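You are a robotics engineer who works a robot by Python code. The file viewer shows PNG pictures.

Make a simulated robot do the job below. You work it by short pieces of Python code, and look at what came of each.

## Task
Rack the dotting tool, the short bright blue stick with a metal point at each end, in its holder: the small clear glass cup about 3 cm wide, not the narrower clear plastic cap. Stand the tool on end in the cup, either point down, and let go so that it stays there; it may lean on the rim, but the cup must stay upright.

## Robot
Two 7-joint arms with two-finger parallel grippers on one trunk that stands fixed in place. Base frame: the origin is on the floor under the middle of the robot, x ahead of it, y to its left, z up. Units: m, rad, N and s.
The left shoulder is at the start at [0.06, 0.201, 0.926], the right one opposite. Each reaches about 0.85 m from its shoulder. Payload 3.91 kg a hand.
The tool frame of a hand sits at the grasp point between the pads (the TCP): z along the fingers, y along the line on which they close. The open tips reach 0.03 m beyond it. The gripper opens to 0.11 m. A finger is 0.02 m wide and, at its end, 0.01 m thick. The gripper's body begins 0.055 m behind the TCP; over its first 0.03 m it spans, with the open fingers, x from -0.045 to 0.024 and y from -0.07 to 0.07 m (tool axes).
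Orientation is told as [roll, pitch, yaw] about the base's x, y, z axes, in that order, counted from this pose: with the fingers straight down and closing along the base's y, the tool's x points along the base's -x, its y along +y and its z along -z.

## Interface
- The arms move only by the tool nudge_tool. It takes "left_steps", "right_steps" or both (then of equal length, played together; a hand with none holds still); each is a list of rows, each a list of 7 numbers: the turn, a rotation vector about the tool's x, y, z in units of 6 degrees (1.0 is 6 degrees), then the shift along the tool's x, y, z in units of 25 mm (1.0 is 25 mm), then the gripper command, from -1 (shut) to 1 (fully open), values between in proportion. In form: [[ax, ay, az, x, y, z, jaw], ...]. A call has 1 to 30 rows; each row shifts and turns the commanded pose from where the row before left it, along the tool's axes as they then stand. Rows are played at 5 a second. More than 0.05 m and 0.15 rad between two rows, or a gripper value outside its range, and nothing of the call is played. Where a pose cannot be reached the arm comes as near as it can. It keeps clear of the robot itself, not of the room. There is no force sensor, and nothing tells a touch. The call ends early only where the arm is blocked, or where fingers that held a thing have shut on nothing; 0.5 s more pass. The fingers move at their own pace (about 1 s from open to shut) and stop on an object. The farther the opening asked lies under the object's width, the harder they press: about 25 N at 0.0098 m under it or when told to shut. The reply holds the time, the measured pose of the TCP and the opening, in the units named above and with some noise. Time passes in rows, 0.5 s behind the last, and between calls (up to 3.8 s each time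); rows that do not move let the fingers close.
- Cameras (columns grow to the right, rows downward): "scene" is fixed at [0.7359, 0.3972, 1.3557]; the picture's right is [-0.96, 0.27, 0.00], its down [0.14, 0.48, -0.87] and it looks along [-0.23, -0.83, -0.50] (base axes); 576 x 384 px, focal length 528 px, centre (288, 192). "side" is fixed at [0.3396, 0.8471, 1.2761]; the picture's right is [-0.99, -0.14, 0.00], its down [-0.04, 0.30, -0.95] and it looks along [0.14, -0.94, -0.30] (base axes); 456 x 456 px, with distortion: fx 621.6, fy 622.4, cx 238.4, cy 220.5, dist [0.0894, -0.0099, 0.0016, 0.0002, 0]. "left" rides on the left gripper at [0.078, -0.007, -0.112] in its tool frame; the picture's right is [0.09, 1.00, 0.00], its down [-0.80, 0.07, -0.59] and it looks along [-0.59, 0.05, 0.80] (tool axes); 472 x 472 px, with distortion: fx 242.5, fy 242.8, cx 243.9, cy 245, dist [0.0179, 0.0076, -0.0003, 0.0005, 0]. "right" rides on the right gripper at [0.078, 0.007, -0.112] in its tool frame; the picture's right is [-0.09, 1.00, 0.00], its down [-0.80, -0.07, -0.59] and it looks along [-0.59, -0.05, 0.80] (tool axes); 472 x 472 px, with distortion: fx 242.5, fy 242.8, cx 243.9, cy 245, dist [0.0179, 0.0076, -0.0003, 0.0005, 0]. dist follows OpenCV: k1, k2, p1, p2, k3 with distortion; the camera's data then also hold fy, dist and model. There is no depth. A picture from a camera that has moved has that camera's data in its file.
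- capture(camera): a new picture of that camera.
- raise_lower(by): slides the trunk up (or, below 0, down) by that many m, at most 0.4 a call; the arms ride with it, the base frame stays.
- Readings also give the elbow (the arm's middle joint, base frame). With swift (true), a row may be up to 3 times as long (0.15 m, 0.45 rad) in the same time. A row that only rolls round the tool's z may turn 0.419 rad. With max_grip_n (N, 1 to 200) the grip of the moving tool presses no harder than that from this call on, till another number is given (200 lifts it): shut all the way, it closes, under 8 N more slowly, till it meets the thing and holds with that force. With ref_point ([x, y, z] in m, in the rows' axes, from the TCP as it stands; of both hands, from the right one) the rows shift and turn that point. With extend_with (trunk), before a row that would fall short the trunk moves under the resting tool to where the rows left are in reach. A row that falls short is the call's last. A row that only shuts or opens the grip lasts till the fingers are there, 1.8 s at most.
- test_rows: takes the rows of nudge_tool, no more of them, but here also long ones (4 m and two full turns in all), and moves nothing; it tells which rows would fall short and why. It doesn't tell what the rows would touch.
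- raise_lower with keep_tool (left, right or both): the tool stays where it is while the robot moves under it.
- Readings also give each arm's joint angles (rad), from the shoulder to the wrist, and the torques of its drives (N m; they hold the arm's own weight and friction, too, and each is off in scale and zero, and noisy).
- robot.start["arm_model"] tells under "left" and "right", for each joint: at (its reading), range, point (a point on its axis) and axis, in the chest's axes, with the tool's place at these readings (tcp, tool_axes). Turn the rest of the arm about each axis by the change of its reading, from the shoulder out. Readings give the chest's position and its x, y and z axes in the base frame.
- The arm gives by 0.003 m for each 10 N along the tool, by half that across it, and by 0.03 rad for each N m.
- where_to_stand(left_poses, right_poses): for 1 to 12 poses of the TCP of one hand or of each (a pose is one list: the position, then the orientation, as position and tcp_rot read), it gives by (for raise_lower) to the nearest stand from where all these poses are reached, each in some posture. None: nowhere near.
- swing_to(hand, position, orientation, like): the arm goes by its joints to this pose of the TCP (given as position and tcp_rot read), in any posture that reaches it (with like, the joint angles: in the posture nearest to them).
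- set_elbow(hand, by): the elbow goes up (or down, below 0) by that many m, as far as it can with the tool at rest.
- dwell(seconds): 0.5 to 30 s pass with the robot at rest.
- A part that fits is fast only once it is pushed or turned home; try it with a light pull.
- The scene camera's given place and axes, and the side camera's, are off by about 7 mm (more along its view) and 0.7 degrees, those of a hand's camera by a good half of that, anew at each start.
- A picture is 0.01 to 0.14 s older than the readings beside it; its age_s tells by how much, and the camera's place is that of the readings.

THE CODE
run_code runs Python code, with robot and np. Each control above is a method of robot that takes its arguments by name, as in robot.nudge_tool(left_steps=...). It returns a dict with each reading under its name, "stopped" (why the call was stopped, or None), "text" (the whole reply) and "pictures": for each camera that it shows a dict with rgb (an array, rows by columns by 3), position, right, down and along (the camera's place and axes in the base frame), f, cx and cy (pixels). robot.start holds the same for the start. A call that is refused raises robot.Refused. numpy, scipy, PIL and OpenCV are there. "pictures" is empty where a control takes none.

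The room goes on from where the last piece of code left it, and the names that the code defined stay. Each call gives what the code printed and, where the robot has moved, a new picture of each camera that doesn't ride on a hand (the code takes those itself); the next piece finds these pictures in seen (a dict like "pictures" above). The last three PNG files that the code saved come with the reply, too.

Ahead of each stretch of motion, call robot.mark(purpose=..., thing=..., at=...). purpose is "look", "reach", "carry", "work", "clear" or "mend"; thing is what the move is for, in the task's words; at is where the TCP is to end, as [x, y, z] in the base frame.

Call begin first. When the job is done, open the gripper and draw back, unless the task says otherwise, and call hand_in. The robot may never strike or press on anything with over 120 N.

Request:
begin()

```text
The code runs in /workdir/runs/start0.
time: 0.0
left_position: [0.5103, 0.0582, 0.9984]
left_tcp_rot: [0.002, 0.002, -0.001]
left_gripper_width: 0.1102
left_joint angles: [-0.483, 0.625, -0.019, 1.141, -0.3, 1.538, 0.501]
left_joint torques: [-7.24, -16.1, 2.07, -9.18, -0.03, -0.22, 0.14]
left_elbow: [0.2365, 0.209, 1.2139]
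right_position: [0.404, -0.4359, 1.0908]
right_tcp_rot: [0.001, 0.0, 0.001]
right_gripper_width: 0.1099
right_joint angles: [-0.11, 0.187, -0.489, 1.087, -0.243, 1.754, -0.426]
right_joint torques: [-3.1, -7.97, 1.62, -5.97, 0.02, -0.01, 0.02]
right_elbow: [0.1235, -0.3107, 1.2408]
trunk travel left (down, up): [-0.37, 0.22]
chest position: [0.0014, -0.0009, 0.9262]
chest axes: [[1.0, -0.0002, -0.0018], [0.0002, 1.0, 0.0008], [0.0018, -0.0008, 1.0]]
at 0 s; pictures: scene, side
```

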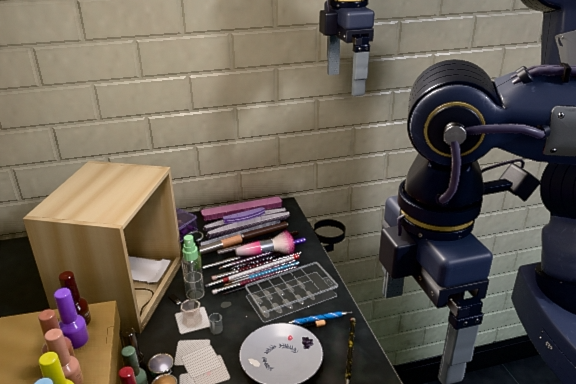

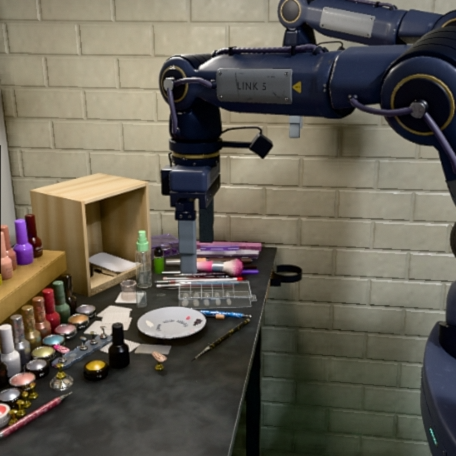

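```python
from PIL import Image
import cv2
print(robot.start.keys())
print(robot.start['arm_model'])
P0={}
for c in ['scene','side','left','right']:
    r=robot.capture(camera=c)
    P0[c]=r['pictures'][c]
    print(c,{k:v for k,v in P0[c].items() if k!='rgb'})
def crop(p,box,s,name):
    im=Image.fromarray(p['rgb'] if isinstance(p,dict) else p).crop(box)
    im=im.resize((im.width*s,im.height*s),Image.BICUBIC); im.save(name)
crop(P0['scene'],(150,240,380,384),5,'a.png')
crop(P0['side'],(100,240,280,380),6,'b.png')
crop(P0['left'],(0,0,472,472),2,'c.png')
```

```text
dict_keys(['stopped', 'text', 'time', 'left_position', 'left_tcp_rot', 'left_gripper_width', 'left_joint angles', 'left_joint torques', 'left_elbow', 'right_position', 'right_tcp_rot', 'right_gripper_width', 'right_joint angles', 'right_joint torques', 'right_elbow', 'trunk travel left (down, up)', 'chest position', 'chest axes', 'pictures', 'arm_model'])
{'left': {'at': [-0.48415, 0.6257, -0.0199, 1.14127, -0.30002, 1.53764, 0.50143], 'range': [[-2.25147, 2.25147], [-1.46608, 2.05949], [-2.56563, 2.56563], [0.03491, 2.6529], [-2.86234, 2.86234], [-2.00713, 2.00713], [-3.00197, 3.00197]], 'point': [[0.0586, 0.1468, -0.151], [0.0583, 0.2021, 0.0002], [0.1107, 0.2044, 0.0869], [0.233, 0.2098, 0.2894], [0.3205, 0.1618, 0.2864], [0.5065, 0.0599, 0.2801], [0.5067, 0.0598, 0.2101]], 'axis': [[-0.0017, 0.3437, 0.9391], [0.466, 0.8312, -0.3033], [-0.5168, -0.0226, -0.8558], [0.4516, 0.8421, -0.2949], [-0.8765, 0.4805, 0.0299], [0.4807, 0.8769, 0.0006], [-0.0031, 0.001, 1.0]], 'slides': [False, False, False, False, False, False, False], 'tcp': [0.5071, 0.0597, 0.0751], 'tool_axes': [[-1.0, 0.0001, -0.0031], [0.0001, 1.0, -0.001], [0.0031, -0.001, -1.0]]}, 'right': {'at': [-0.1103, 0.18727, -0.48834, 1.08717, -0.24225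, 1.75388, -0.42603], 'range': [[-2.25147, 2.25147], [-1.46608, 2.05949], [-2.56563, 2.56563], [0.03491, 2.6529], [-2.86234, 2.86234], [-2.00713, 2.00713], [-3.00197, 3.00197]], 'point': [[0.0586, -0.1456, -0.1507], [0.0583, -0.2007, 0.0005], [0.0769, -0.2328, 0.0949], [0.1203, -0.3078, 0.315], [0.2097, -0.3483, 0.3335], [0.3996, -0.4344, 0.3728], [0.3998, -0.4345, 0.3028]], 'axis': [[0.0017, 0.3422, -0.9397], [-0.1108, 0.9339, 0.3399], [0.1834, -0.3169, 0.9306], [0.3604, 0.9024, 0.2362], [0.895, -0.4059, 0.1851], [0.413, 0.9107, 0.0005], [0.003, -0.0008, -1.0]], 'slides': [False, False, False, False, False, False, False], 'tcp': [0.4002, -0.4346, 0.1678], 'tool_axes': [[-1.0, -0.0002, -0.003], [-0.0002, 1.0, -0.0008], [0.003, -0.0008, -1.0]]}}
scene {'position': array([0.7359, 0.3972, 1.3557]), 'right': array([-0.9627,  0.2705,  0.    ]), 'down': array([ 0.1354,  0.482 , -0.8657]), 'along': array([-0.2341, -0.8334, -0.5006]), 'f': 527.5, 'cx': 288.0, 'cy': 192.0, 'age_s': 0.046}
side {'position': array([0.3396, 0.8471, 1.2761]), 'right': array([-0.9896, -0.1441,  0.    ]), 'down': array([-0.043 ,  0.2956, -0.9543]), 'along': array([ 0.1375, -0.9444, -0.2988]), 'f': 621.6, 'cx': 238.4, 'cy': 220.5, 'fy': 622.4, 'dist': array([ 0.0894, -0.0099,  0.0016,  0.0002,  0.    ]), 'model': 'radial', 'age_s': 0.039}
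left {'position': array([0.4336, 0.0496, 1.1092]), 'right': array([-8.83e-02,  9.96e-01,  5.00e-04]), 'down': array([0.801 , 0.0708, 0.5944]), 'along': array([ 0.5919,  0.0529, -0.8042]), 'f': 242.5, 'cx': 243.9, 'cy': 245.0, 'fy': 242.8, 'dist': array([ 0.0179,  0.0076, -0.0003,  0.0005,  0.    ]), 'model': 'radial', 'age_s': 0.031}
right {'position': array([ 0.3256, -0.4297,  1.202 ]), 'right': array([8.630e-02, 9.963e-01, 1.000e-04]), 'down': array([ 0.8017, -0.0695,  0.5937]), 'along': array([ 0.5914, -0.0511, -0.8048]), 'f': 242.5, 'cx': 243.9, 'cy': 245.0, 'fy': 242.8, 'dist': array([ 0.0179,  0.0076, -0.0003,  0.0005,  0.    ]), 'model': 'radial', 'age_s': 0.05}
at 0 s; pictures: a.png, b.png, c.png
```

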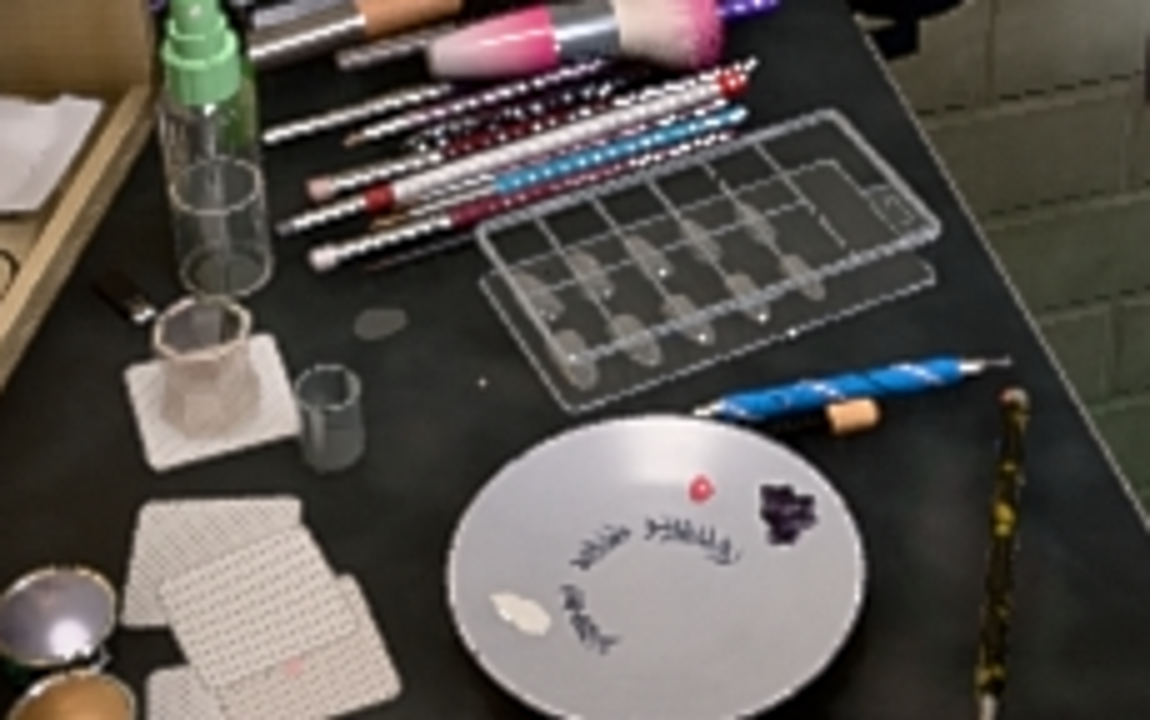

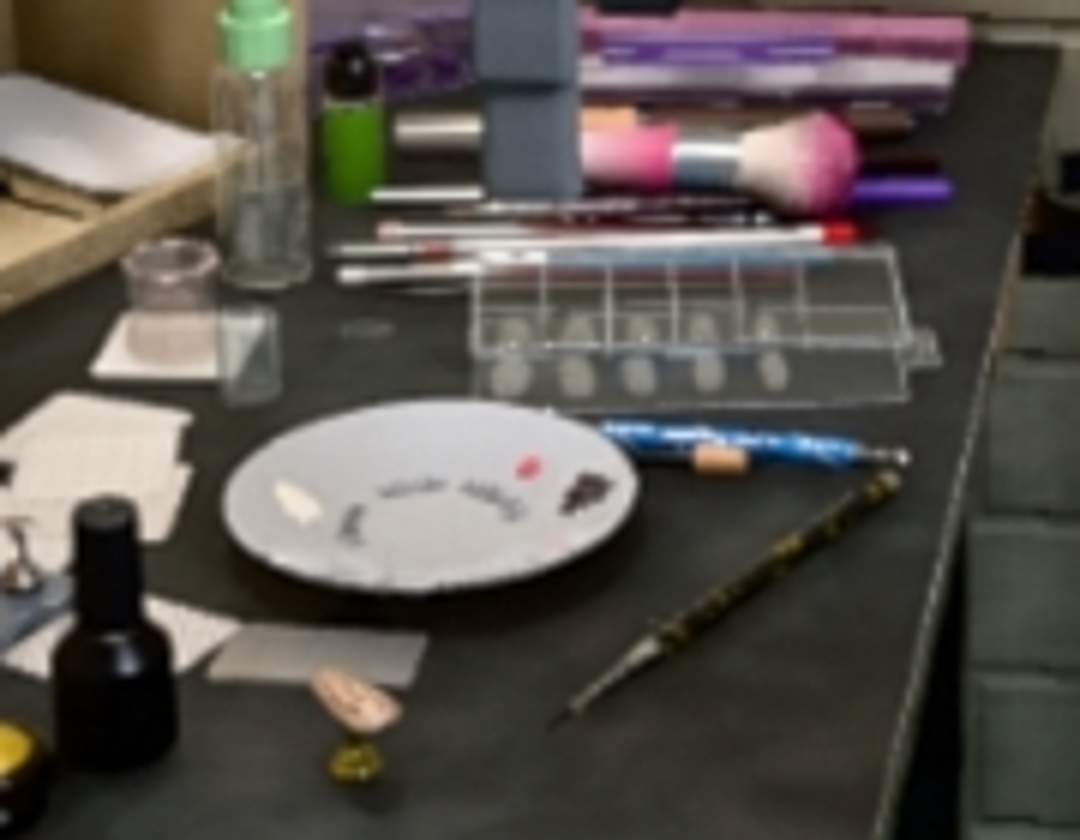

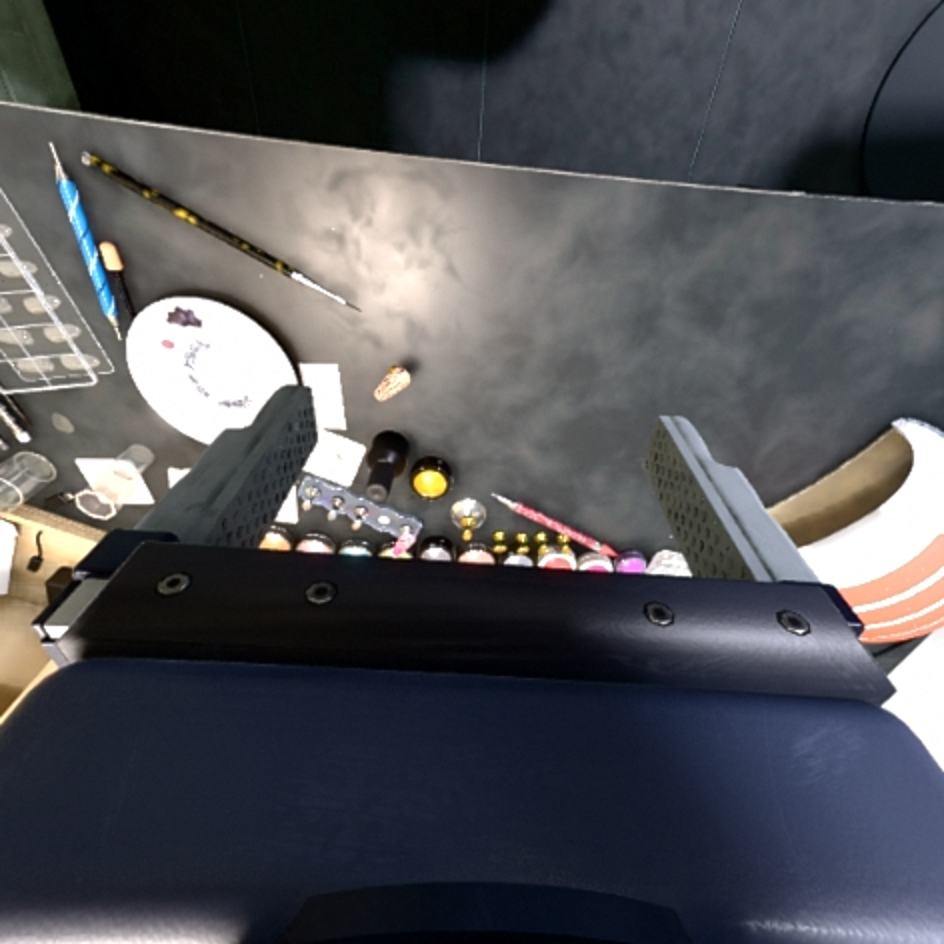

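```python
crop(P0['right'],(0,0,472,472),2,'a.png')
crop(P0['left'],(0,50,160,280),5,'b.png')
crop(P0['right'],(300,60,472,290),5,'c.png')
```

```text
at 0 s; pictures: a.png, b.png, c.png
```

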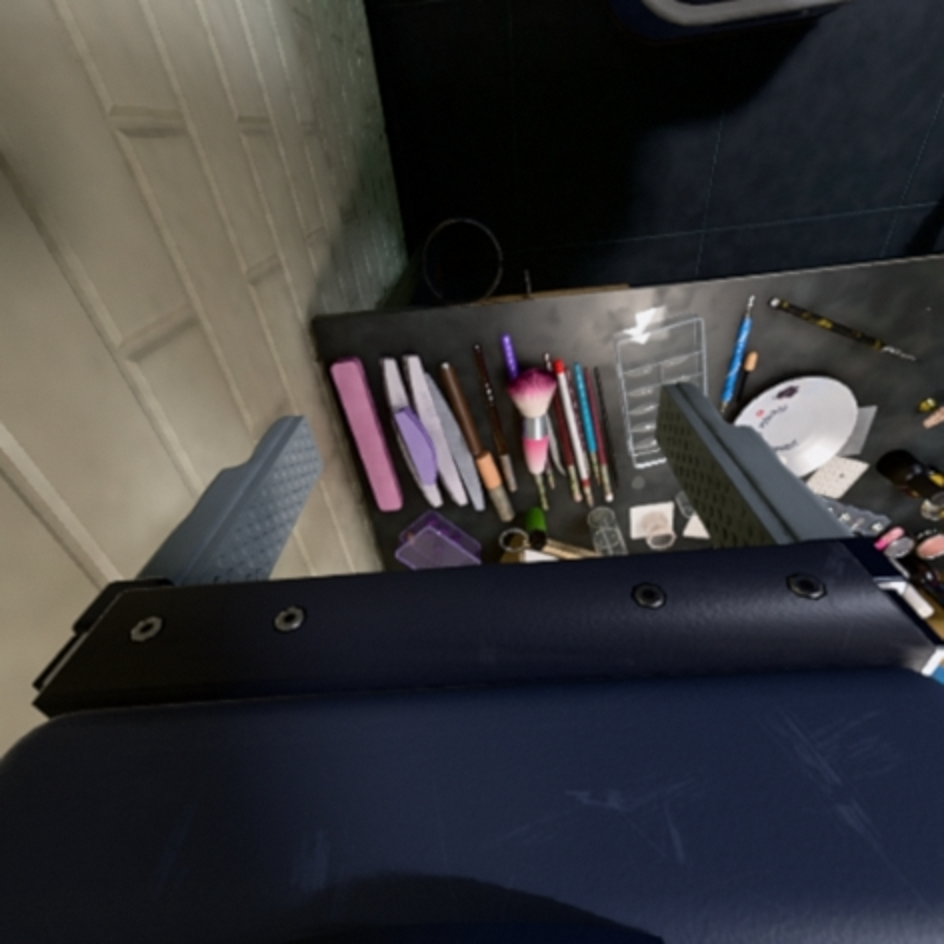

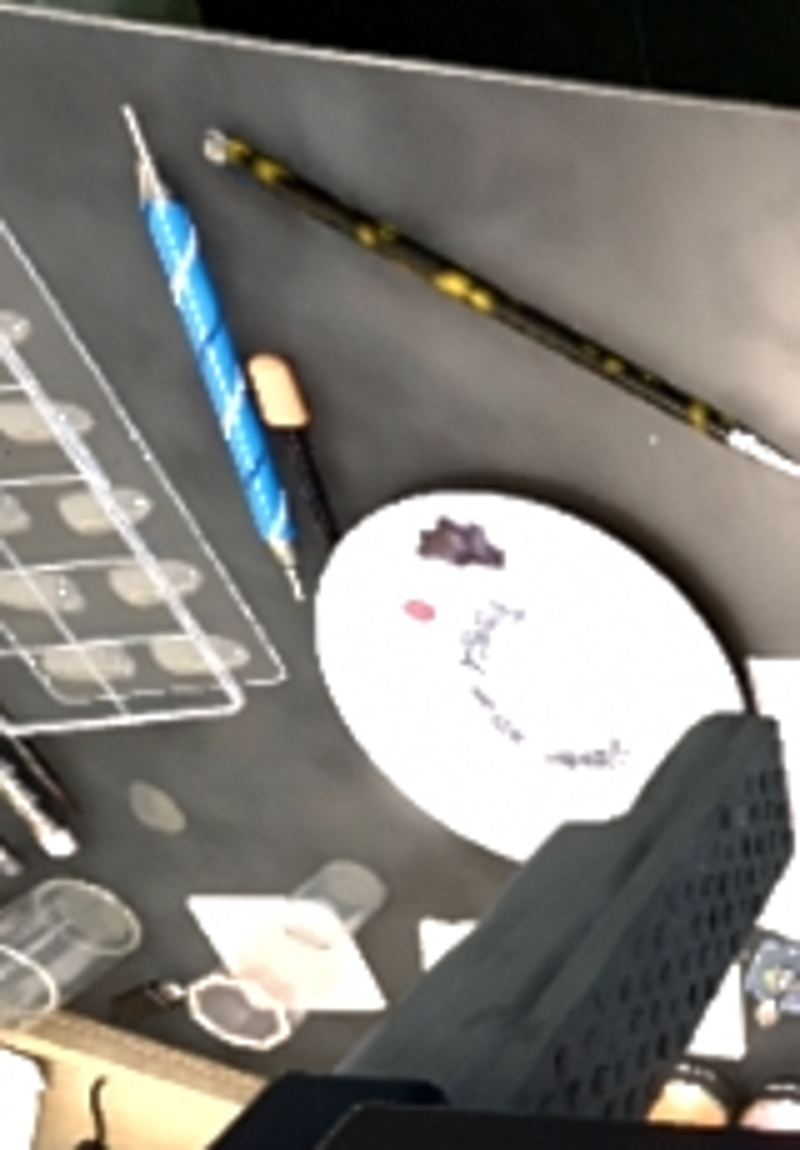

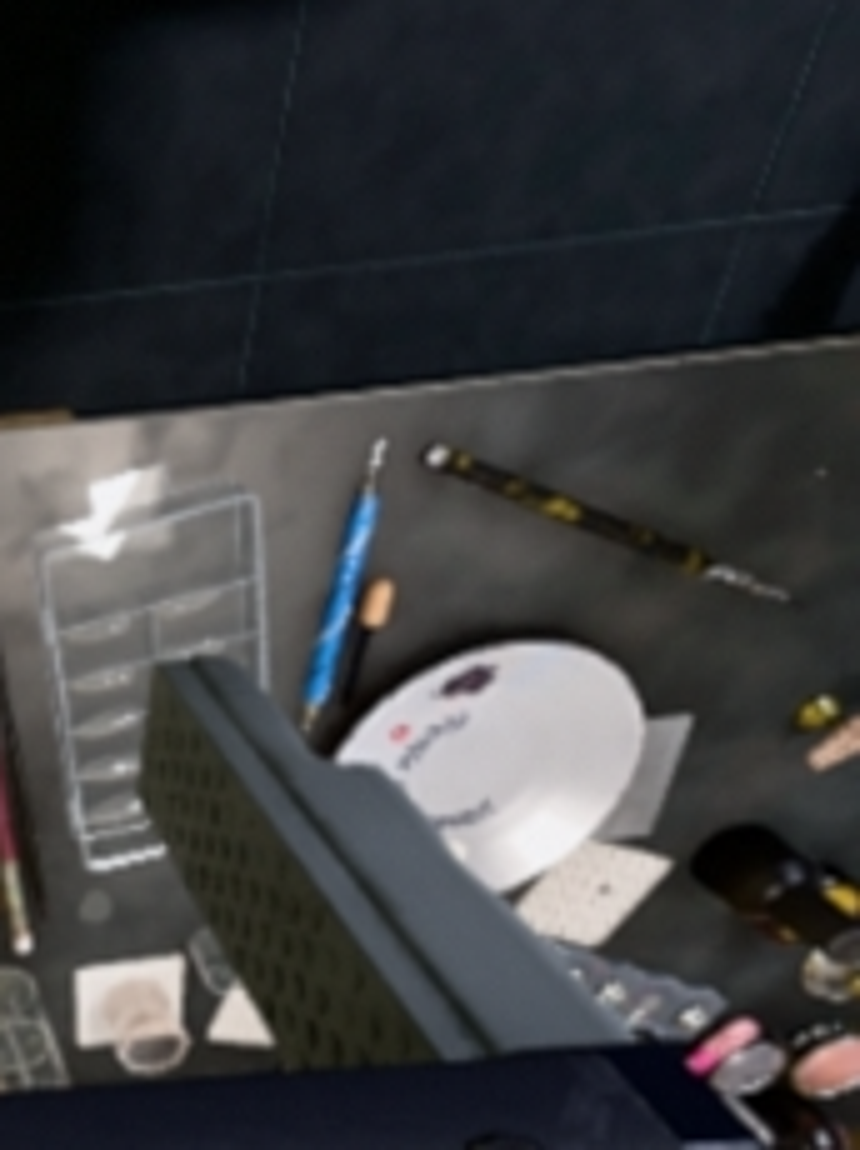

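```python
from scipy.optimize import least_squares
from scipy.spatial.transform import Rotation as Rot
def camR(p): return np.array([p['right'],p['down'],p['along']])
def proj(p,X,d=None):
    R=camR(p);c=np.array(p['position'])
    if d is not None:
        c=c+d[:3]; R=R@Rot.from_rotvec(d[3:]).as_matrix().T
    Y=(np.atleast_2d(X)-c)@R.T
    x=Y[:,0]/Y[:,2];y=Y[:,1]/Y[:,2]
    k=p.get('dist',np.zeros(5)); r2=x*x+y*y
    g=1+k[0]*r2+k[1]*r2**2+k[4]*r2**3
    xd=x*g+2*k[2]*x*y+k[3]*(r2+2*x*x); yd=y*g+k[2]*(r2+2*y*y)+2*k[3]*x*y
    return np.c_[p['f']*xd+p['cx'],p.get('fy',p['f'])*yd+p['cy']]
def ray(p,uv,d=None):
    K=np.array([[p['f'],0,p['cx']],[0,p.get('fy',p['f']),p['cy']],[0,0,1]])
    n=cv2.undistortPoints(np.array([[uv]],float),K,np.array(p.get('dist',np.zeros(5)),float))[0,0]
    R=camR(p);c=np.array(p['position'])
    if d is not None:
        c=c+d[:3]; R=R@Rot.from_rotvec(d[3:]).as_matrix().T
    v=R.T@np.r_[n,1]; return c,v/np.linalg.norm(v)
def onz(p,uv,z,d=None):
    c,v=ray(p,uv,d); return c+v*(z-c[2])/v[2]
S=lambda u,v:(150+u/5,240+v/5); D=lambda u,v:(100+u/6,240+v/6); L=lambda u,v:(u/5,50+v/5); Rr=lambda u,v:(300+u/5,60+v/5)
obs={
'T1':dict(scene=S(1010,361),side=D(908,457),left=L(126,105),right=Rr(381,440)),
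'B1':dict(scene=S(958,370),side=D(860,452),left=L(160,203),right=Rr(368,495)),
'B2':dict(scene=S(720,408),side=D(603,432),left=L(279,541),right=Rr(315,703)),
'red':dict(scene=S(701,488),side=D(528,467),left=L(419,609),right=Rr(400,733)),
'blob':dict(scene=S(787,512),side=D(586,492),left=L(460,545),right=Rr(468,682)),
'orange':dict(scene=S(853,416),side=D(721,461),left=L(277,391),right=Rr(377,603)),
'yend':dict(scene=S(1014,398),side=D(888,480),left=L(215,146),right=Rr(436,457)),
'ytip':dict(side=D(552,725),left=(180,155),right=Rr(795,600)),
'rim':dict(scene=S(202,326),side=D(171,260),left=L(238,1012),right=Rr(152,1050)),
'pad_nm':dict(scene=S(272,335),left=L(189,897),right=Rr(76,968)),
'pad_fm':dict(scene=S(125,372),right=Rr(79,1046)),
'pad_fp':dict(scene=S(158,470),left=L(386,1007),side=D(92,375)),
'pad_np':dict(left=L(330,903),right=Rr(183,955)),
'nail':dict(scene=S(380,323),side=D(367,328),left=L(158,807),right=Rr(96,906)),
'captop':dict(scene=S(328,385),side=D(248,313),left=L(305,932)),
'capbot':dict(scene=S(333,452),side=D(250,395),left=L(350,888)),
'spraybot':dict(scene=S(226,270),side=D(265,272),left=L(92,915)),
}
cams=['scene','side','left','right']; names=list(obs)
def res(x):
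    d=x[:24].reshape(4,6); X=x[24:].reshape(-1,3); r=[]
    for i,n in enumerate(names):
        for c,uv in obs[n].items():
            r+=list((proj(P0[c],X[i],d[cams.index(c)])[0]-uv)/0.6)
    for j in range(4):
        s=1 if j<2 else .55
        r+=list(d[j,:3]/(0.005*s))+list(d[j,3:]/(0.008*s))
    return np.array(r)
x0=np.r_[np.zeros(24),np.tile([0.5,-0.2,0.8],len(names))]
o=least_squares(res,x0,loss='soft_l1')
dc=dict(zip(cams,o.x[:24].reshape(4,6))); X=dict(zip(names,o.x[24:].reshape(-1,3)))
np.set_printoptions(precision=4,suppress=True)
print(dc)
for n in names: print(n,X[n],[np.round(proj(P0[c],X[n],dc[c])[0]-uv,1) for c,uv in obs[n].items()])
```

```text
{'scene': array([ 0.0032, -0.0002,  0.0032, -0.0037, -0.0035,  0.0038]), 'side': array([ 0.0011,  0.    , -0.0013,  0.0003,  0.0022, -0.0018]), 'left': array([-0.0027, -0.0003,  0.0007, -0.0045, -0.0009,  0.0024]), 'right': array([ 0.0008,  0.0004, -0.0012,  0.0037,  0.0015, -0.0023])}
T1 [ 0.4654 -0.2064  0.7541] [array([ 0. , -0.1]), array([0.6, 0.2]), array([0., 0.]), array([0. , 0.5])]
B1 [ 0.4837 -0.2068  0.7545] [array([-0.1, -0.1]), array([-1. ,  0.1]), array([ 0. , -0.6]), array([0. , 0.2])]
B2 [ 0.5643 -0.2093  0.7554] [array([-0.2,  0.3]), array([-0.1, -0.3]), array([-0.1, -0.1]), array([ 0.1, -0.2])]
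red [ 0.5799 -0.1745  0.7585] [array([0.1, 0.2]), array([ 0.4, -0. ]), array([-0.1,  0.3]), array([-0.1,  0.1])]
blob [ 0.5582 -0.1555  0.7613] [array([0.1, 0.1]), array([ 0.1, -0.1]), array([0., 0.]), array([-0.1,  0.1])]
orange [ 0.524  -0.1948  0.7553] [array([-0.1,  0.1]), array([-0.1, -0.4]), array([ 0.1, -0.1]), array([-0.1, -0.2])]
yend [ 0.4709 -0.188   0.7561] [array([ 0.3, -0.2]), array([-0.2, -0.4]), array([0.2, 0.1]), array([-0.3, -0.4])]
ytip [ 0.5431 -0.0356  0.7512] [array([-0.2,  0.7]), array([-0.8, -0.4]), array([0.5, 1.1])]
rim [ 0.7209 -0.2624  0.7821] [array([0.1, 0.4]), array([ 0.1, -0.3]), array([-0.1,  0.5]), array([-0.1, -0.6])]
pad_nm [ 0.6977 -0.2907  0.7486] [array([-0. ,  0.1]), array([-0.1,  0.1]), array([ 0.1, -0.2])]
pad_fm [ 0.747  -0.2853  0.7497] [array([-0.1, -0.1]), array([ 0.1, -0.2])]
pad_fp [ 0.7409 -0.2375  0.7498] [array([-0.1, -0.1]), array([0.1, 0.1]), array([0.3, 0.1])]
pad_np [ 0.6941 -0.242   0.7501] [array([ 0. , -0.1]), array([0. , 0.1])]
nail [ 0.6614 -0.2852  0.7499] [array([0.2, 0.1]), array([-0. ,  0.3]), array([-0.2,  0.4]), array([-0. , -0.1])]
captop [ 0.6857 -0.2306  0.7784] [array([-0. , -0.4]), array([-0.2,  0.1]), array([ 0.2, -0.2])]
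capbot [ 0.6864 -0.2324  0.749 ] [array([-0.3, -0.7]), array([-0. , -0.2]), array([ 0.7, -0.7])]
spraybot [ 0.7085 -0.3257  0.7502] [array([0.1, 0.2]), array([0.2, 0.3]), array([-0.2,  0.5])]
at 0 s; pictures: none, as the robot has not moved
```

```python
def avg(c,n=6):
    ps=[robot.capture(camera=c)['pictures'][c] for _ in range(n)]
    p=dict(ps[-1]); p['rgb']=np.mean([q['rgb'].astype(float) for q in ps],0).round().astype(np.uint8)
    for k in ['position','right','down','along']: p[k]=np.mean([q[k] for q in ps],0)
    return p
A0={c:avg(c) for c in cams}
def tile(items,name):
    ims=[]
    for p,box,s in items:
        im=Image.fromarray(p['rgb'] if isinstance(p,dict) else p).crop(box); ims.append(im.resize((im.width*s,im.height*s),Image.BICUBIC))
    W=sum(i.width for i in ims);H=max(i.height for i in ims);o=Image.new('RGB',(W,H));x=0
    for i in ims:o.paste(i,(x,0));x+=i.width
    o.save(name)
tile([(A0['scene'],(168,288,228,340),12),(A0['side'],(108,268,156,320),12)],'a.png')
tile([(A0['left'],(28,215,88,270),12),(A0['right'],(305,240,353,288),12)],'b.png')
crop(A0['scene'],(0,140,300,384),4,'c.png')
for c in cams: print(A0[c]['position'],A0[c]['along'])
```

```text
[0.7359 0.3972 1.3557] [-0.2341 -0.8334 -0.5006]
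[0.3396 0.8471 1.2761] [ 0.1375 -0.9444 -0.2988]
[0.4336 0.0496 1.1092] [ 0.5919  0.0529 -0.8042]
[ 0.3256 -0.4297  1.202 ] [ 0.5914 -0.0511 -0.8048]
at 0 s; pictures: a.png, b.png, c.png
```

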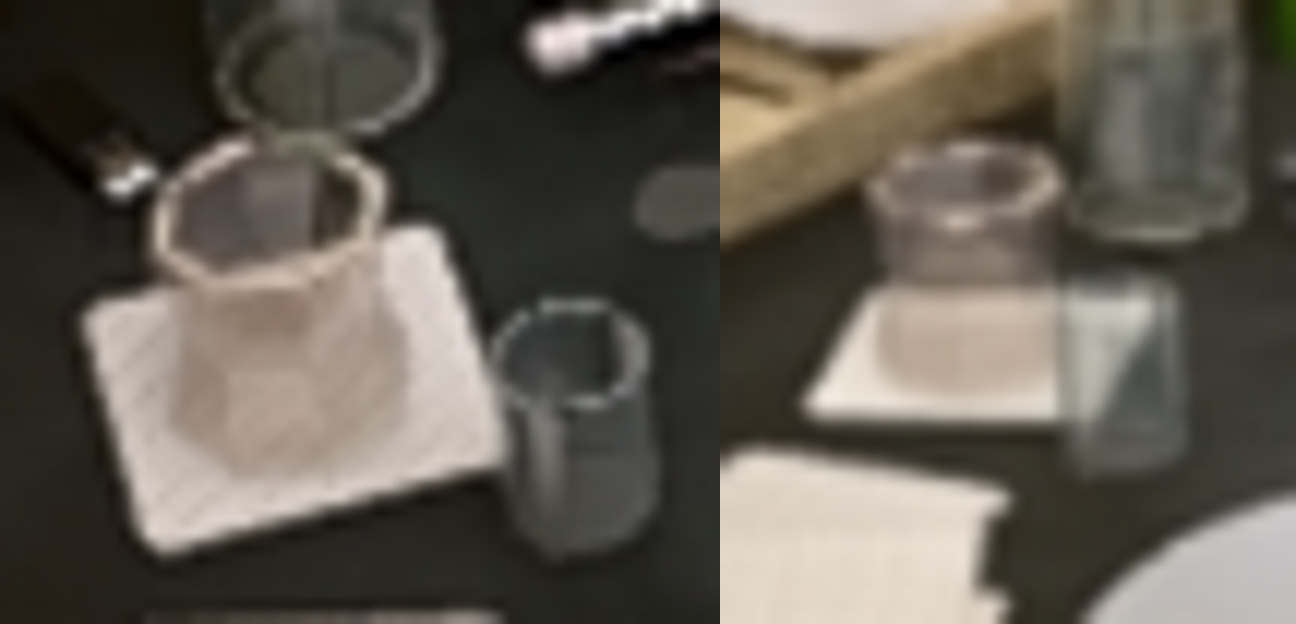

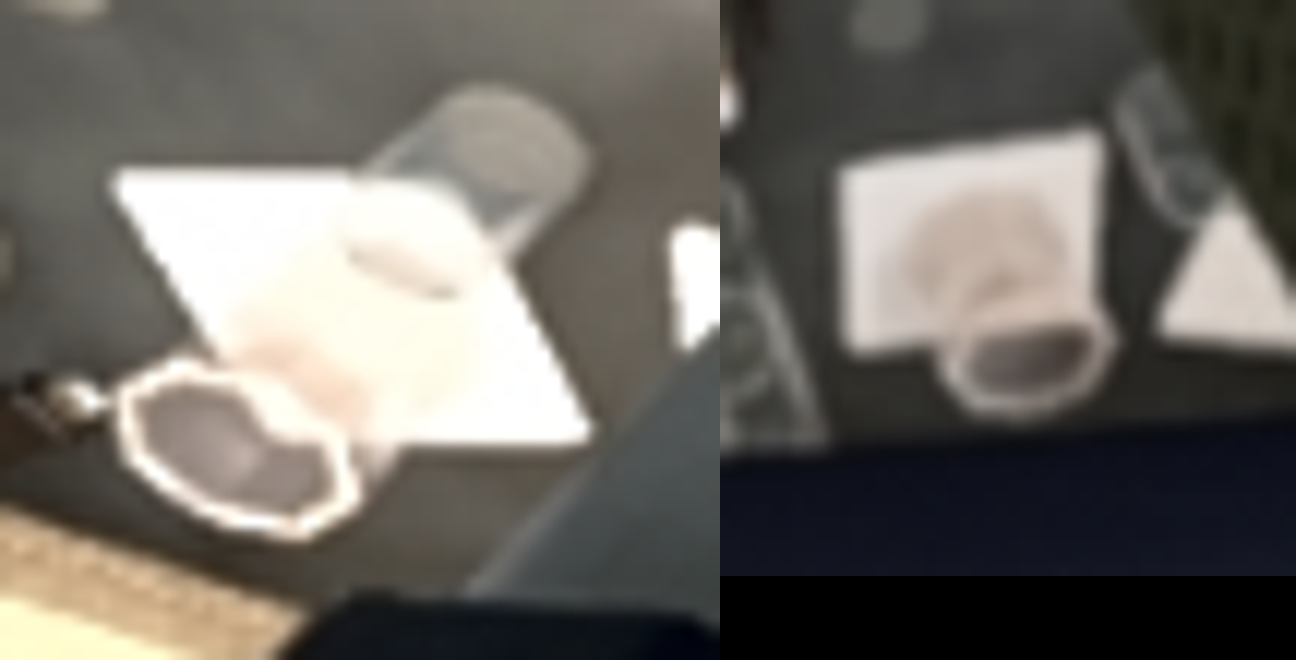

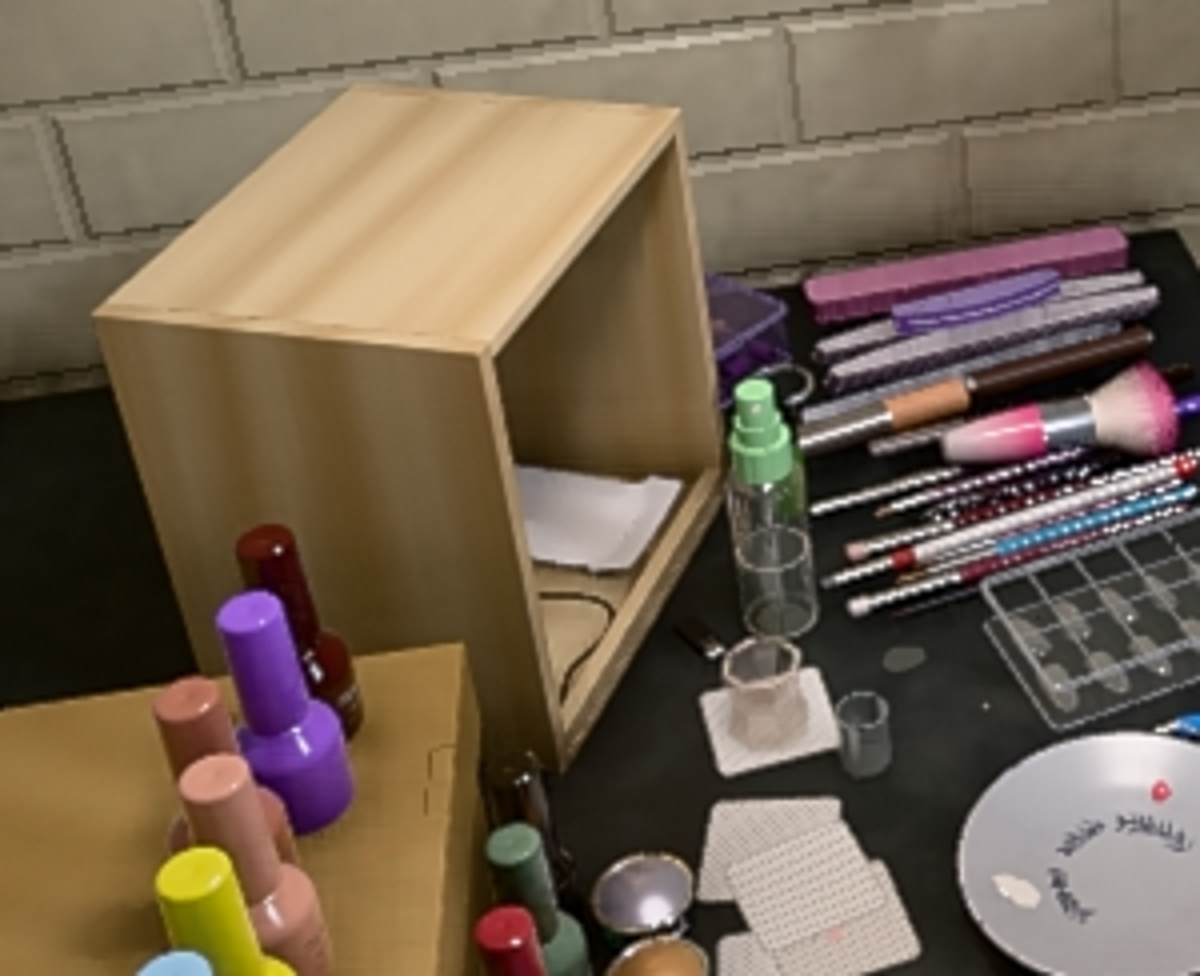

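```python
def tri(items):
    A=np.zeros((3,3));b=np.zeros(3)
    for p,uv,d in items:
        c,v=ray(p,uv,d);M=np.eye(3)-np.outer(v,v);A+=M;b+=M@c
    return np.linalg.solve(A,b)
sc=lambda uv,z:onz(P0['scene'],uv,z,dc['scene'])
print('box bottom corners',sc((562/4,140+772/4),.75),sc((724/4,140+497/4),.75))
print('box top',tri([(P0['scene'],(485/4,140+352/4),dc['scene']),(P0['side'],(81,200),dc['side'])]),tri([(P0['scene'],(680/4,140+108/4),dc['scene']),(P0['side'],(148,182),dc['side'])]))
print('spray top',tri([(P0['scene'],(754/4,140+388/4),dc['scene']),(P0['side'],(142,231),dc['side'])]))
print('clear box bottom',sc(S(570,412),.75),sc(S(935,275),.75))
print('clear box top',tri([(P0['scene'],S(940,232),dc['scene']),(P0['right'],Rr(255,495),dc['right'])]),tri([(P0['scene'],S(565,362),dc['scene']),(P0['left'],L(242,708),dc['left'])]))
lf=lambda uv,z:onz(P0['left'],uv,z,dc['left'])
print('T2',lf(L(301,600),.7545),'orange ends',lf(L(263,356),.755),lf(L(289,428),.755),'pen',lf(L(325,545),.754))
print('edge',lf((0,50),.75),lf((200,77),.75))
print('plate rim',[lf(L(*q),.765) for q in [(316,620),(335,545),(400,497),(470,490)]])
AM=robot.start['arm_model']
def fk(side,q,chest=np.array([0.0014,-0.0009,0.9262])):
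    m=AM[side];R=np.eye(3);t=np.zeros(3);pts=[]
    for i in range(7):
        p=np.array(m['point'][i]);Ri=Rot.from_rotvec(np.array(m['axis'][i])*(q[i]-m['at'][i])).as_matrix()
        pts.append(R@p+t+chest)
        t=t+R@(p-Ri@p);R=R@Ri
    return R@np.array(m['tcp'])+t+chest,R@np.array(m['tool_axes']).T,np.array(pts)
R0=np.diag([-1.,1,-1])
def rpy2R(r): return Rot.from_euler('xyz',r).as_matrix()@R0
def R2rpy(R): return Rot.from_matrix(R@R0.T).as_euler('xyz')
print(fk('right',robot.start['right_joint angles']))
help(robot.test_rows)
```

```text
box bottom corners [ 0.8033 -0.2568  0.75  ] [ 0.7243 -0.4179  0.75  ]
box top [ 0.8009 -0.2483  0.9545] [ 0.7213 -0.4269  0.9494]
spray top [ 0.7084 -0.3253  0.8711]
clear box bottom [ 0.6096 -0.2267  0.75  ] [ 0.4729 -0.2573  0.75  ]
clear box top [ 0.4733 -0.2542  0.7717] [ 0.6104 -0.2273  0.7708]
T2 [ 0.5818 -0.21    0.7545] orange ends [ 0.5159 -0.1956  0.755 ] [ 0.5333 -0.1955  0.755 ] pen [ 0.5648 -0.1978  0.754 ]
edge [ 0.4495 -0.2276  0.75  ] [ 0.4491 -0.0041  0.75  ]
plate rim [array([ 0.5829, -0.2002,  0.765 ]), array([ 0.5603, -0.1875,  0.765 ]), array([ 0.5452, -0.1657,  0.765 ]), array([ 0.5414, -0.1464,  0.765 ])]
(array([ 0.4013, -0.436 ,  1.0941]), array([[-1.    ,  0.001 ,  0.0027],
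       [ 0.001 ,  1.    , -0.0016],
       [-0.0027, -0.0016, -1.    ]]), array([[ 0.06  , -0.1465,  0.7755],
       [ 0.0597, -0.2016,  0.9267],
       [ 0.0783, -0.2337,  1.0211],
       [ 0.1216, -0.3087,  1.2412],
       [ 0.211 , -0.3493,  1.2597],
       [ 0.4008, -0.4356,  1.2991],
       [ 0.401 , -0.4358,  1.2291]]))
Help on function call in module __main__:

call(**given)
at 0 s; pictures: none, as the robot has not moved
```

```python
tile([(A0['right'],(60,195,180,300),6),(A0['right'],(315,180,435,285),6)],'a.png')
st=robot.start
pR=np.array(st['right_position']);RR=rpy2R(st['right_tcp_rot'])
def rows_for(poses,p,R):
    rows=[]
    for q,Q,j in poses:
        rv=Rot.from_matrix(R.T@Q).as_rotvec(); sh=R.T@(q-p)
        rows.append([*(np.degrees(rv)/6),*(sh/.025),float(j)]); p,R=q,Q
    return [[float(v) for v in r] for r in rows]
def frame(a,h,phi):
    # a: rod axis toward the lower point; h: rough direction of the fingers
    a=np.array(a,float);a/=np.linalg.norm(a);h=np.array(h,float);h=h-a*(a@h);h/=np.linalg.norm(h)
    z=np.cos(phi)*a+np.sin(phi)*h; x=-np.sin(phi)*a+np.cos(phi)*h
    return np.c_[x,np.cross(z,x),z]
for ph in [90,75,60]:
    phi=np.radians(ph)
    Rg=frame([1,-.03,0],[0,0,-1],phi); g=np.array([.498,-.2073,.7545]); gl=np.array([0.005,0,.026])
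    pg=g-Rg@gl
    for yaw in [0,-25]:
        h=[np.cos(np.radians(yaw)),np.sin(np.radians(yaw)),0]
        a1=np.array([0,-np.sin(.17),-np.cos(.17)]);a2=np.array([0,-.5,-.866])
        R1=frame(a1,h,phi);R2=frame(a2,h,phi)
        p1=np.array([.721,-.262,.80])-a1*.084-R1@gl; p2=np.array([.721,-.268,.758])-a2*.084-R2@gl
        rows=rows_for([(pg,Rg,0),(pg+[0,0,.12],Rg,0),(p1+[-.03,0,.03],R1,0),(p1,R1,0),(p2,R2,0)],pR,RR)
        r=robot.test_rows(right_steps=rows)
        print(ph,yaw,'rot',np.degrees(Rot.from_matrix(Rg.T@R1).as_rotvec()),r['text'])
```

```text
90 0 rot [-121.5602   -8.5237  121.2499] every row is in reach
90 -25 rot [ 120.5448   34.0147 -115.8512] right hand would fall short: row 3, 4, 5 (row 3: the arm would meet the other arm; short by 0.08 m and 1.431 rad; another posture of the arm reaches the last pose; with extend_with the robot looks for a place from which the rows are in reach)
75 0 rot [-86.0363  -8.5237 148.5805] every row is in reach
75 -25 rot [  86.4529   34.0147 -143.103 ] every row is in reach
60 0 rot [-44.6493  -8.5237 165.7856] every row is in reach
60 -25 rot [  46.4693   34.0147 -160.6025] every row is in reach
at 0 s; pictures: scene, side, a.png
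```

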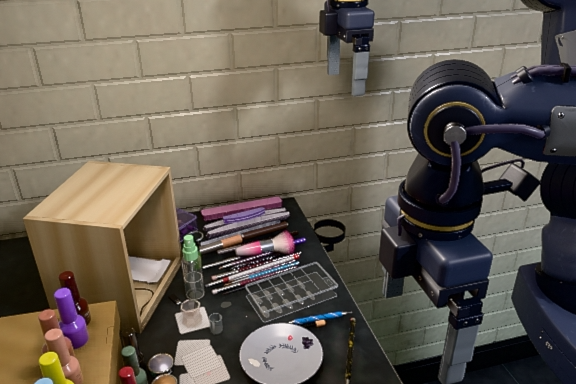

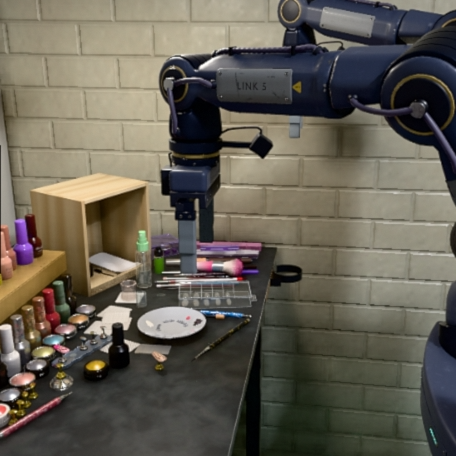

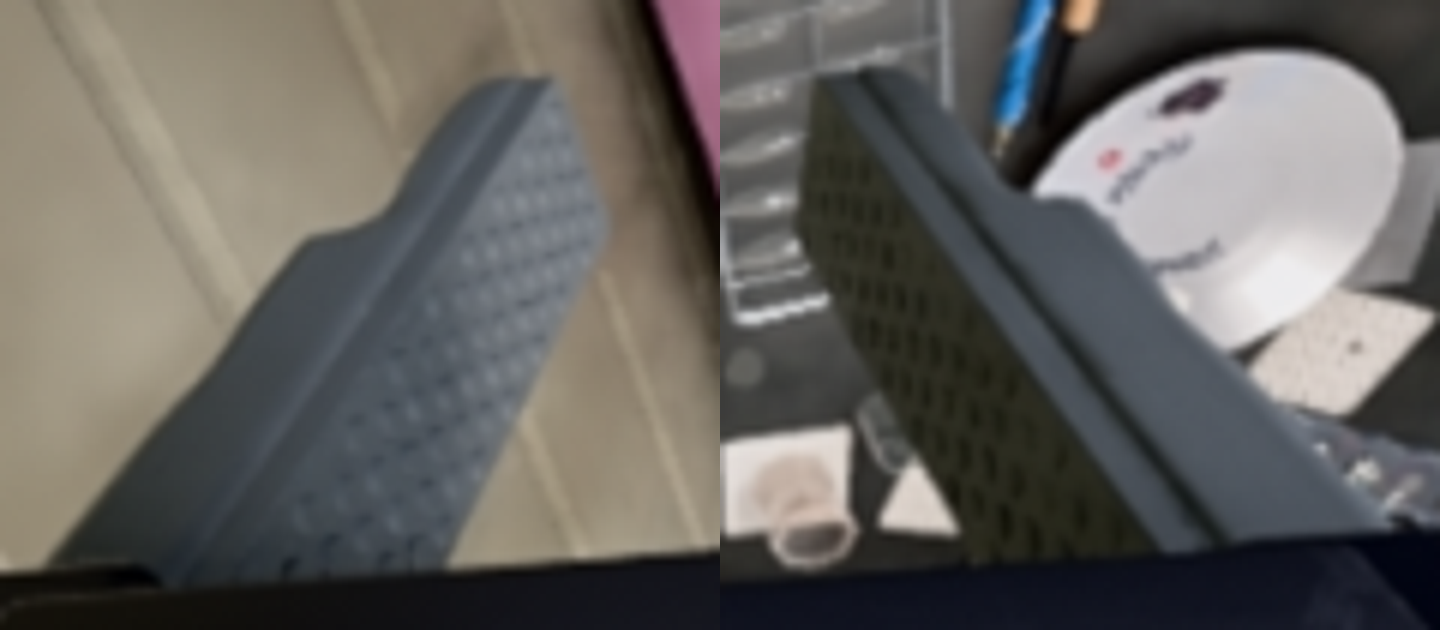

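```python
p=A0['right']
def toolray(p,uv,pt,Rt,d=None):
    c,v=ray(p,uv,d);return Rt.T@(c-pt),Rt.T@v
for uv,y in [((60+553/6,195+78/6),-.055),((60+609/6,195+228/6),-.055),((315+(814-720)/6,180+78/6),.055),((315+(798-720)/6,180+228/6),.055),((60+443/6,195+562/6),-.055),((60+185/6,195+580/6),-.055),((315+(1160-720)/6,180+550/6),.055),((315+(968-720)/6,180+565/6),.055)]:
    c,v=toolray(p,uv,pR,RR);print(np.round(uv,1),c,c+v*(y-c[1])/v[1])
def ortho(p,d,x0,x1,y0,y1,z,res=.0002):
    xs=np.arange(x0,x1,res);ys=np.arange(y0,y1,res);XX,YY=np.meshgrid(xs,ys,indexing='ij')
    uv=proj(p,np.c_[XX.ravel(),YY.ravel(),np.full(XX.size,z)],d)-.5
    return cv2.remap(p['rgb'],uv[:,0].reshape(XX.shape).astype('f4'),uv[:,1].reshape(XX.shape).astype('f4'),cv2.INTER_CUBIC)
Image.fromarray(np.hstack([ortho(A0[c],dc[c],.45,.60,-.25,-.17,.7545) for c in ['left','right','scene']])).save('a.png')
```

```text
[152.2 208. ] [ 0.0784  0.0064 -0.1112] [ 0.0142 -0.055   0.0203]
[161.5 233. ] [ 0.0784  0.0064 -0.1112] [-0.0044 -0.055   0.0211]
[330.7 193. ] [ 0.0784  0.0064 -0.1112] [0.0092 0.055  0.0315]
[328. 218.] [ 0.0784  0.0064 -0.1112] [-0.008   0.055   0.0301]
[133.8 288.7] [ 0.0784  0.0064 -0.1112] [-0.0044 -0.055  -0.0281]
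[ 90.8 291.7] [ 0.0784  0.0064 -0.1112] [ 0.017  -0.055  -0.0497]
[388.3 271.7] [ 0.0784  0.0064 -0.1112] [ 0.0112  0.055  -0.0431]
[356.3 274.2] [ 0.0784  0.0064 -0.1112] [-0.0103  0.055  -0.0217]
at 0 s; pictures: a.png
```

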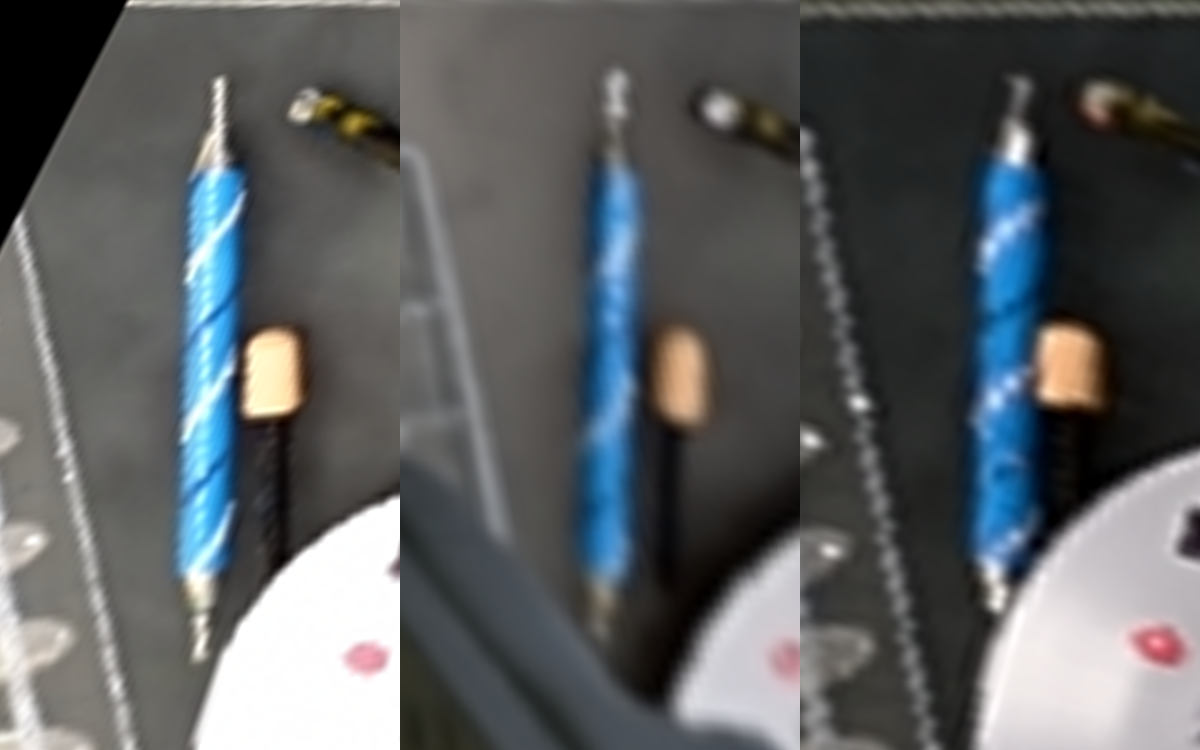

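```python
phi=np.radians(68)
Rg=frame([1,-.031,0],[0,0,-1],phi)
corner=np.array([.009,0,.030])
cg=np.array([.4915,-.2070,.7510])
pg=cg-Rg@corner
ppre=pg+np.array([-.008,0,.035])
jaw=lambda w:w/.055-1
ease=lambda t:t*t*(3-2*t)
def slerp(A,B,s): return A@Rot.from_rotvec(Rot.from_matrix(A.T@B).as_rotvec()*s).as_matrix()
def bez(P,s):
    P=[np.array(q,float) for q in P]
    while len(P)>1: P=[a*(1-s)+b*s for a,b in zip(P,P[1:])]
    return P[0]
N=14;poses=[]
for i in range(1,N+1):
    s=ease(i/N);s2=min(1,s/.9)
    poses.append((bez([pR,ppre+[-.03,0,.13],ppre],s),slerp(RR,Rg,s2),1+(jaw(.028)-1)*min(1,i/10)))
rows=rows_for(poses,pR,RR)
print(np.round(np.linalg.norm(np.array(rows)[:,3:6],axis=1)*.025,3),pg,ppre)
t=robot.test_rows(right_steps=rows)['text'];print(t)
if 'every row' in t:
    robot.mark(purpose='reach',thing='dotting tool',at=[float(v) for v in pg])
    r=robot.nudge_tool(right_steps=rows);print(r['text'])
    cmd=(ppre.copy(),Rg.copy())
    r1=r;A1={c:avg(c,4) for c in cams}
    crop(A1['right'],(0,0,472,472),2,'a.png');crop(A1['left'],(0,0,236,236),4,'b.png')
    print(robot.capture(camera='right')['text'])
```

```text
[0.008 0.022 0.032 0.039 0.042 0.043 0.041 0.037 0.033 0.028 0.023 0.017
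 0.011 0.004] [ 0.4886 -0.2069  0.7822] [ 0.4806 -0.2069  0.8172]
every row is in reach
time: 4.0
left_position: [0.5106, 0.0585, 0.9982]
left_tcp_rot: [0.003, 0.003, -0.001]
left_gripper_width: 0.1102
left_joint angles: [-0.485, 0.627, -0.019, 1.14, -0.3, 1.539, 0.501]
left_joint torques: [-7.06, -15.94, 2.37, -9.21, -0.07, -0.22, 0.11]
left_elbow: [0.235, 0.209, 1.2159]
right_position: [0.4804, -0.2087, 0.8178]
right_tcp_rot: [-0.006, -0.382, -0.028]
right_gripper_width: 0.0276
right_joint angles: [-0.393, 0.428, -0.387, 2.002, -0.538, 0.412, 0.487]
right_joint torques: [-4.17, -9.59, 1.34, -4.65, -0.11, -0.34, 0.01]
right_elbow: [0.1913, -0.2547, 1.2343]
right joints allow a turn about the tool's z of: [4.014, -4.014]
trunk travel left (down, up): [-0.37, 0.22]
chest position: [0.0015, -0.0005, 0.9262]
chest axes: [[1.0, 0.0, -0.0019], [0.0, 1.0, 0.0003], [0.0019, -0.0003, 1.0]]
taken
at 4 s; pictures: scene, side, a.png, b.png
```

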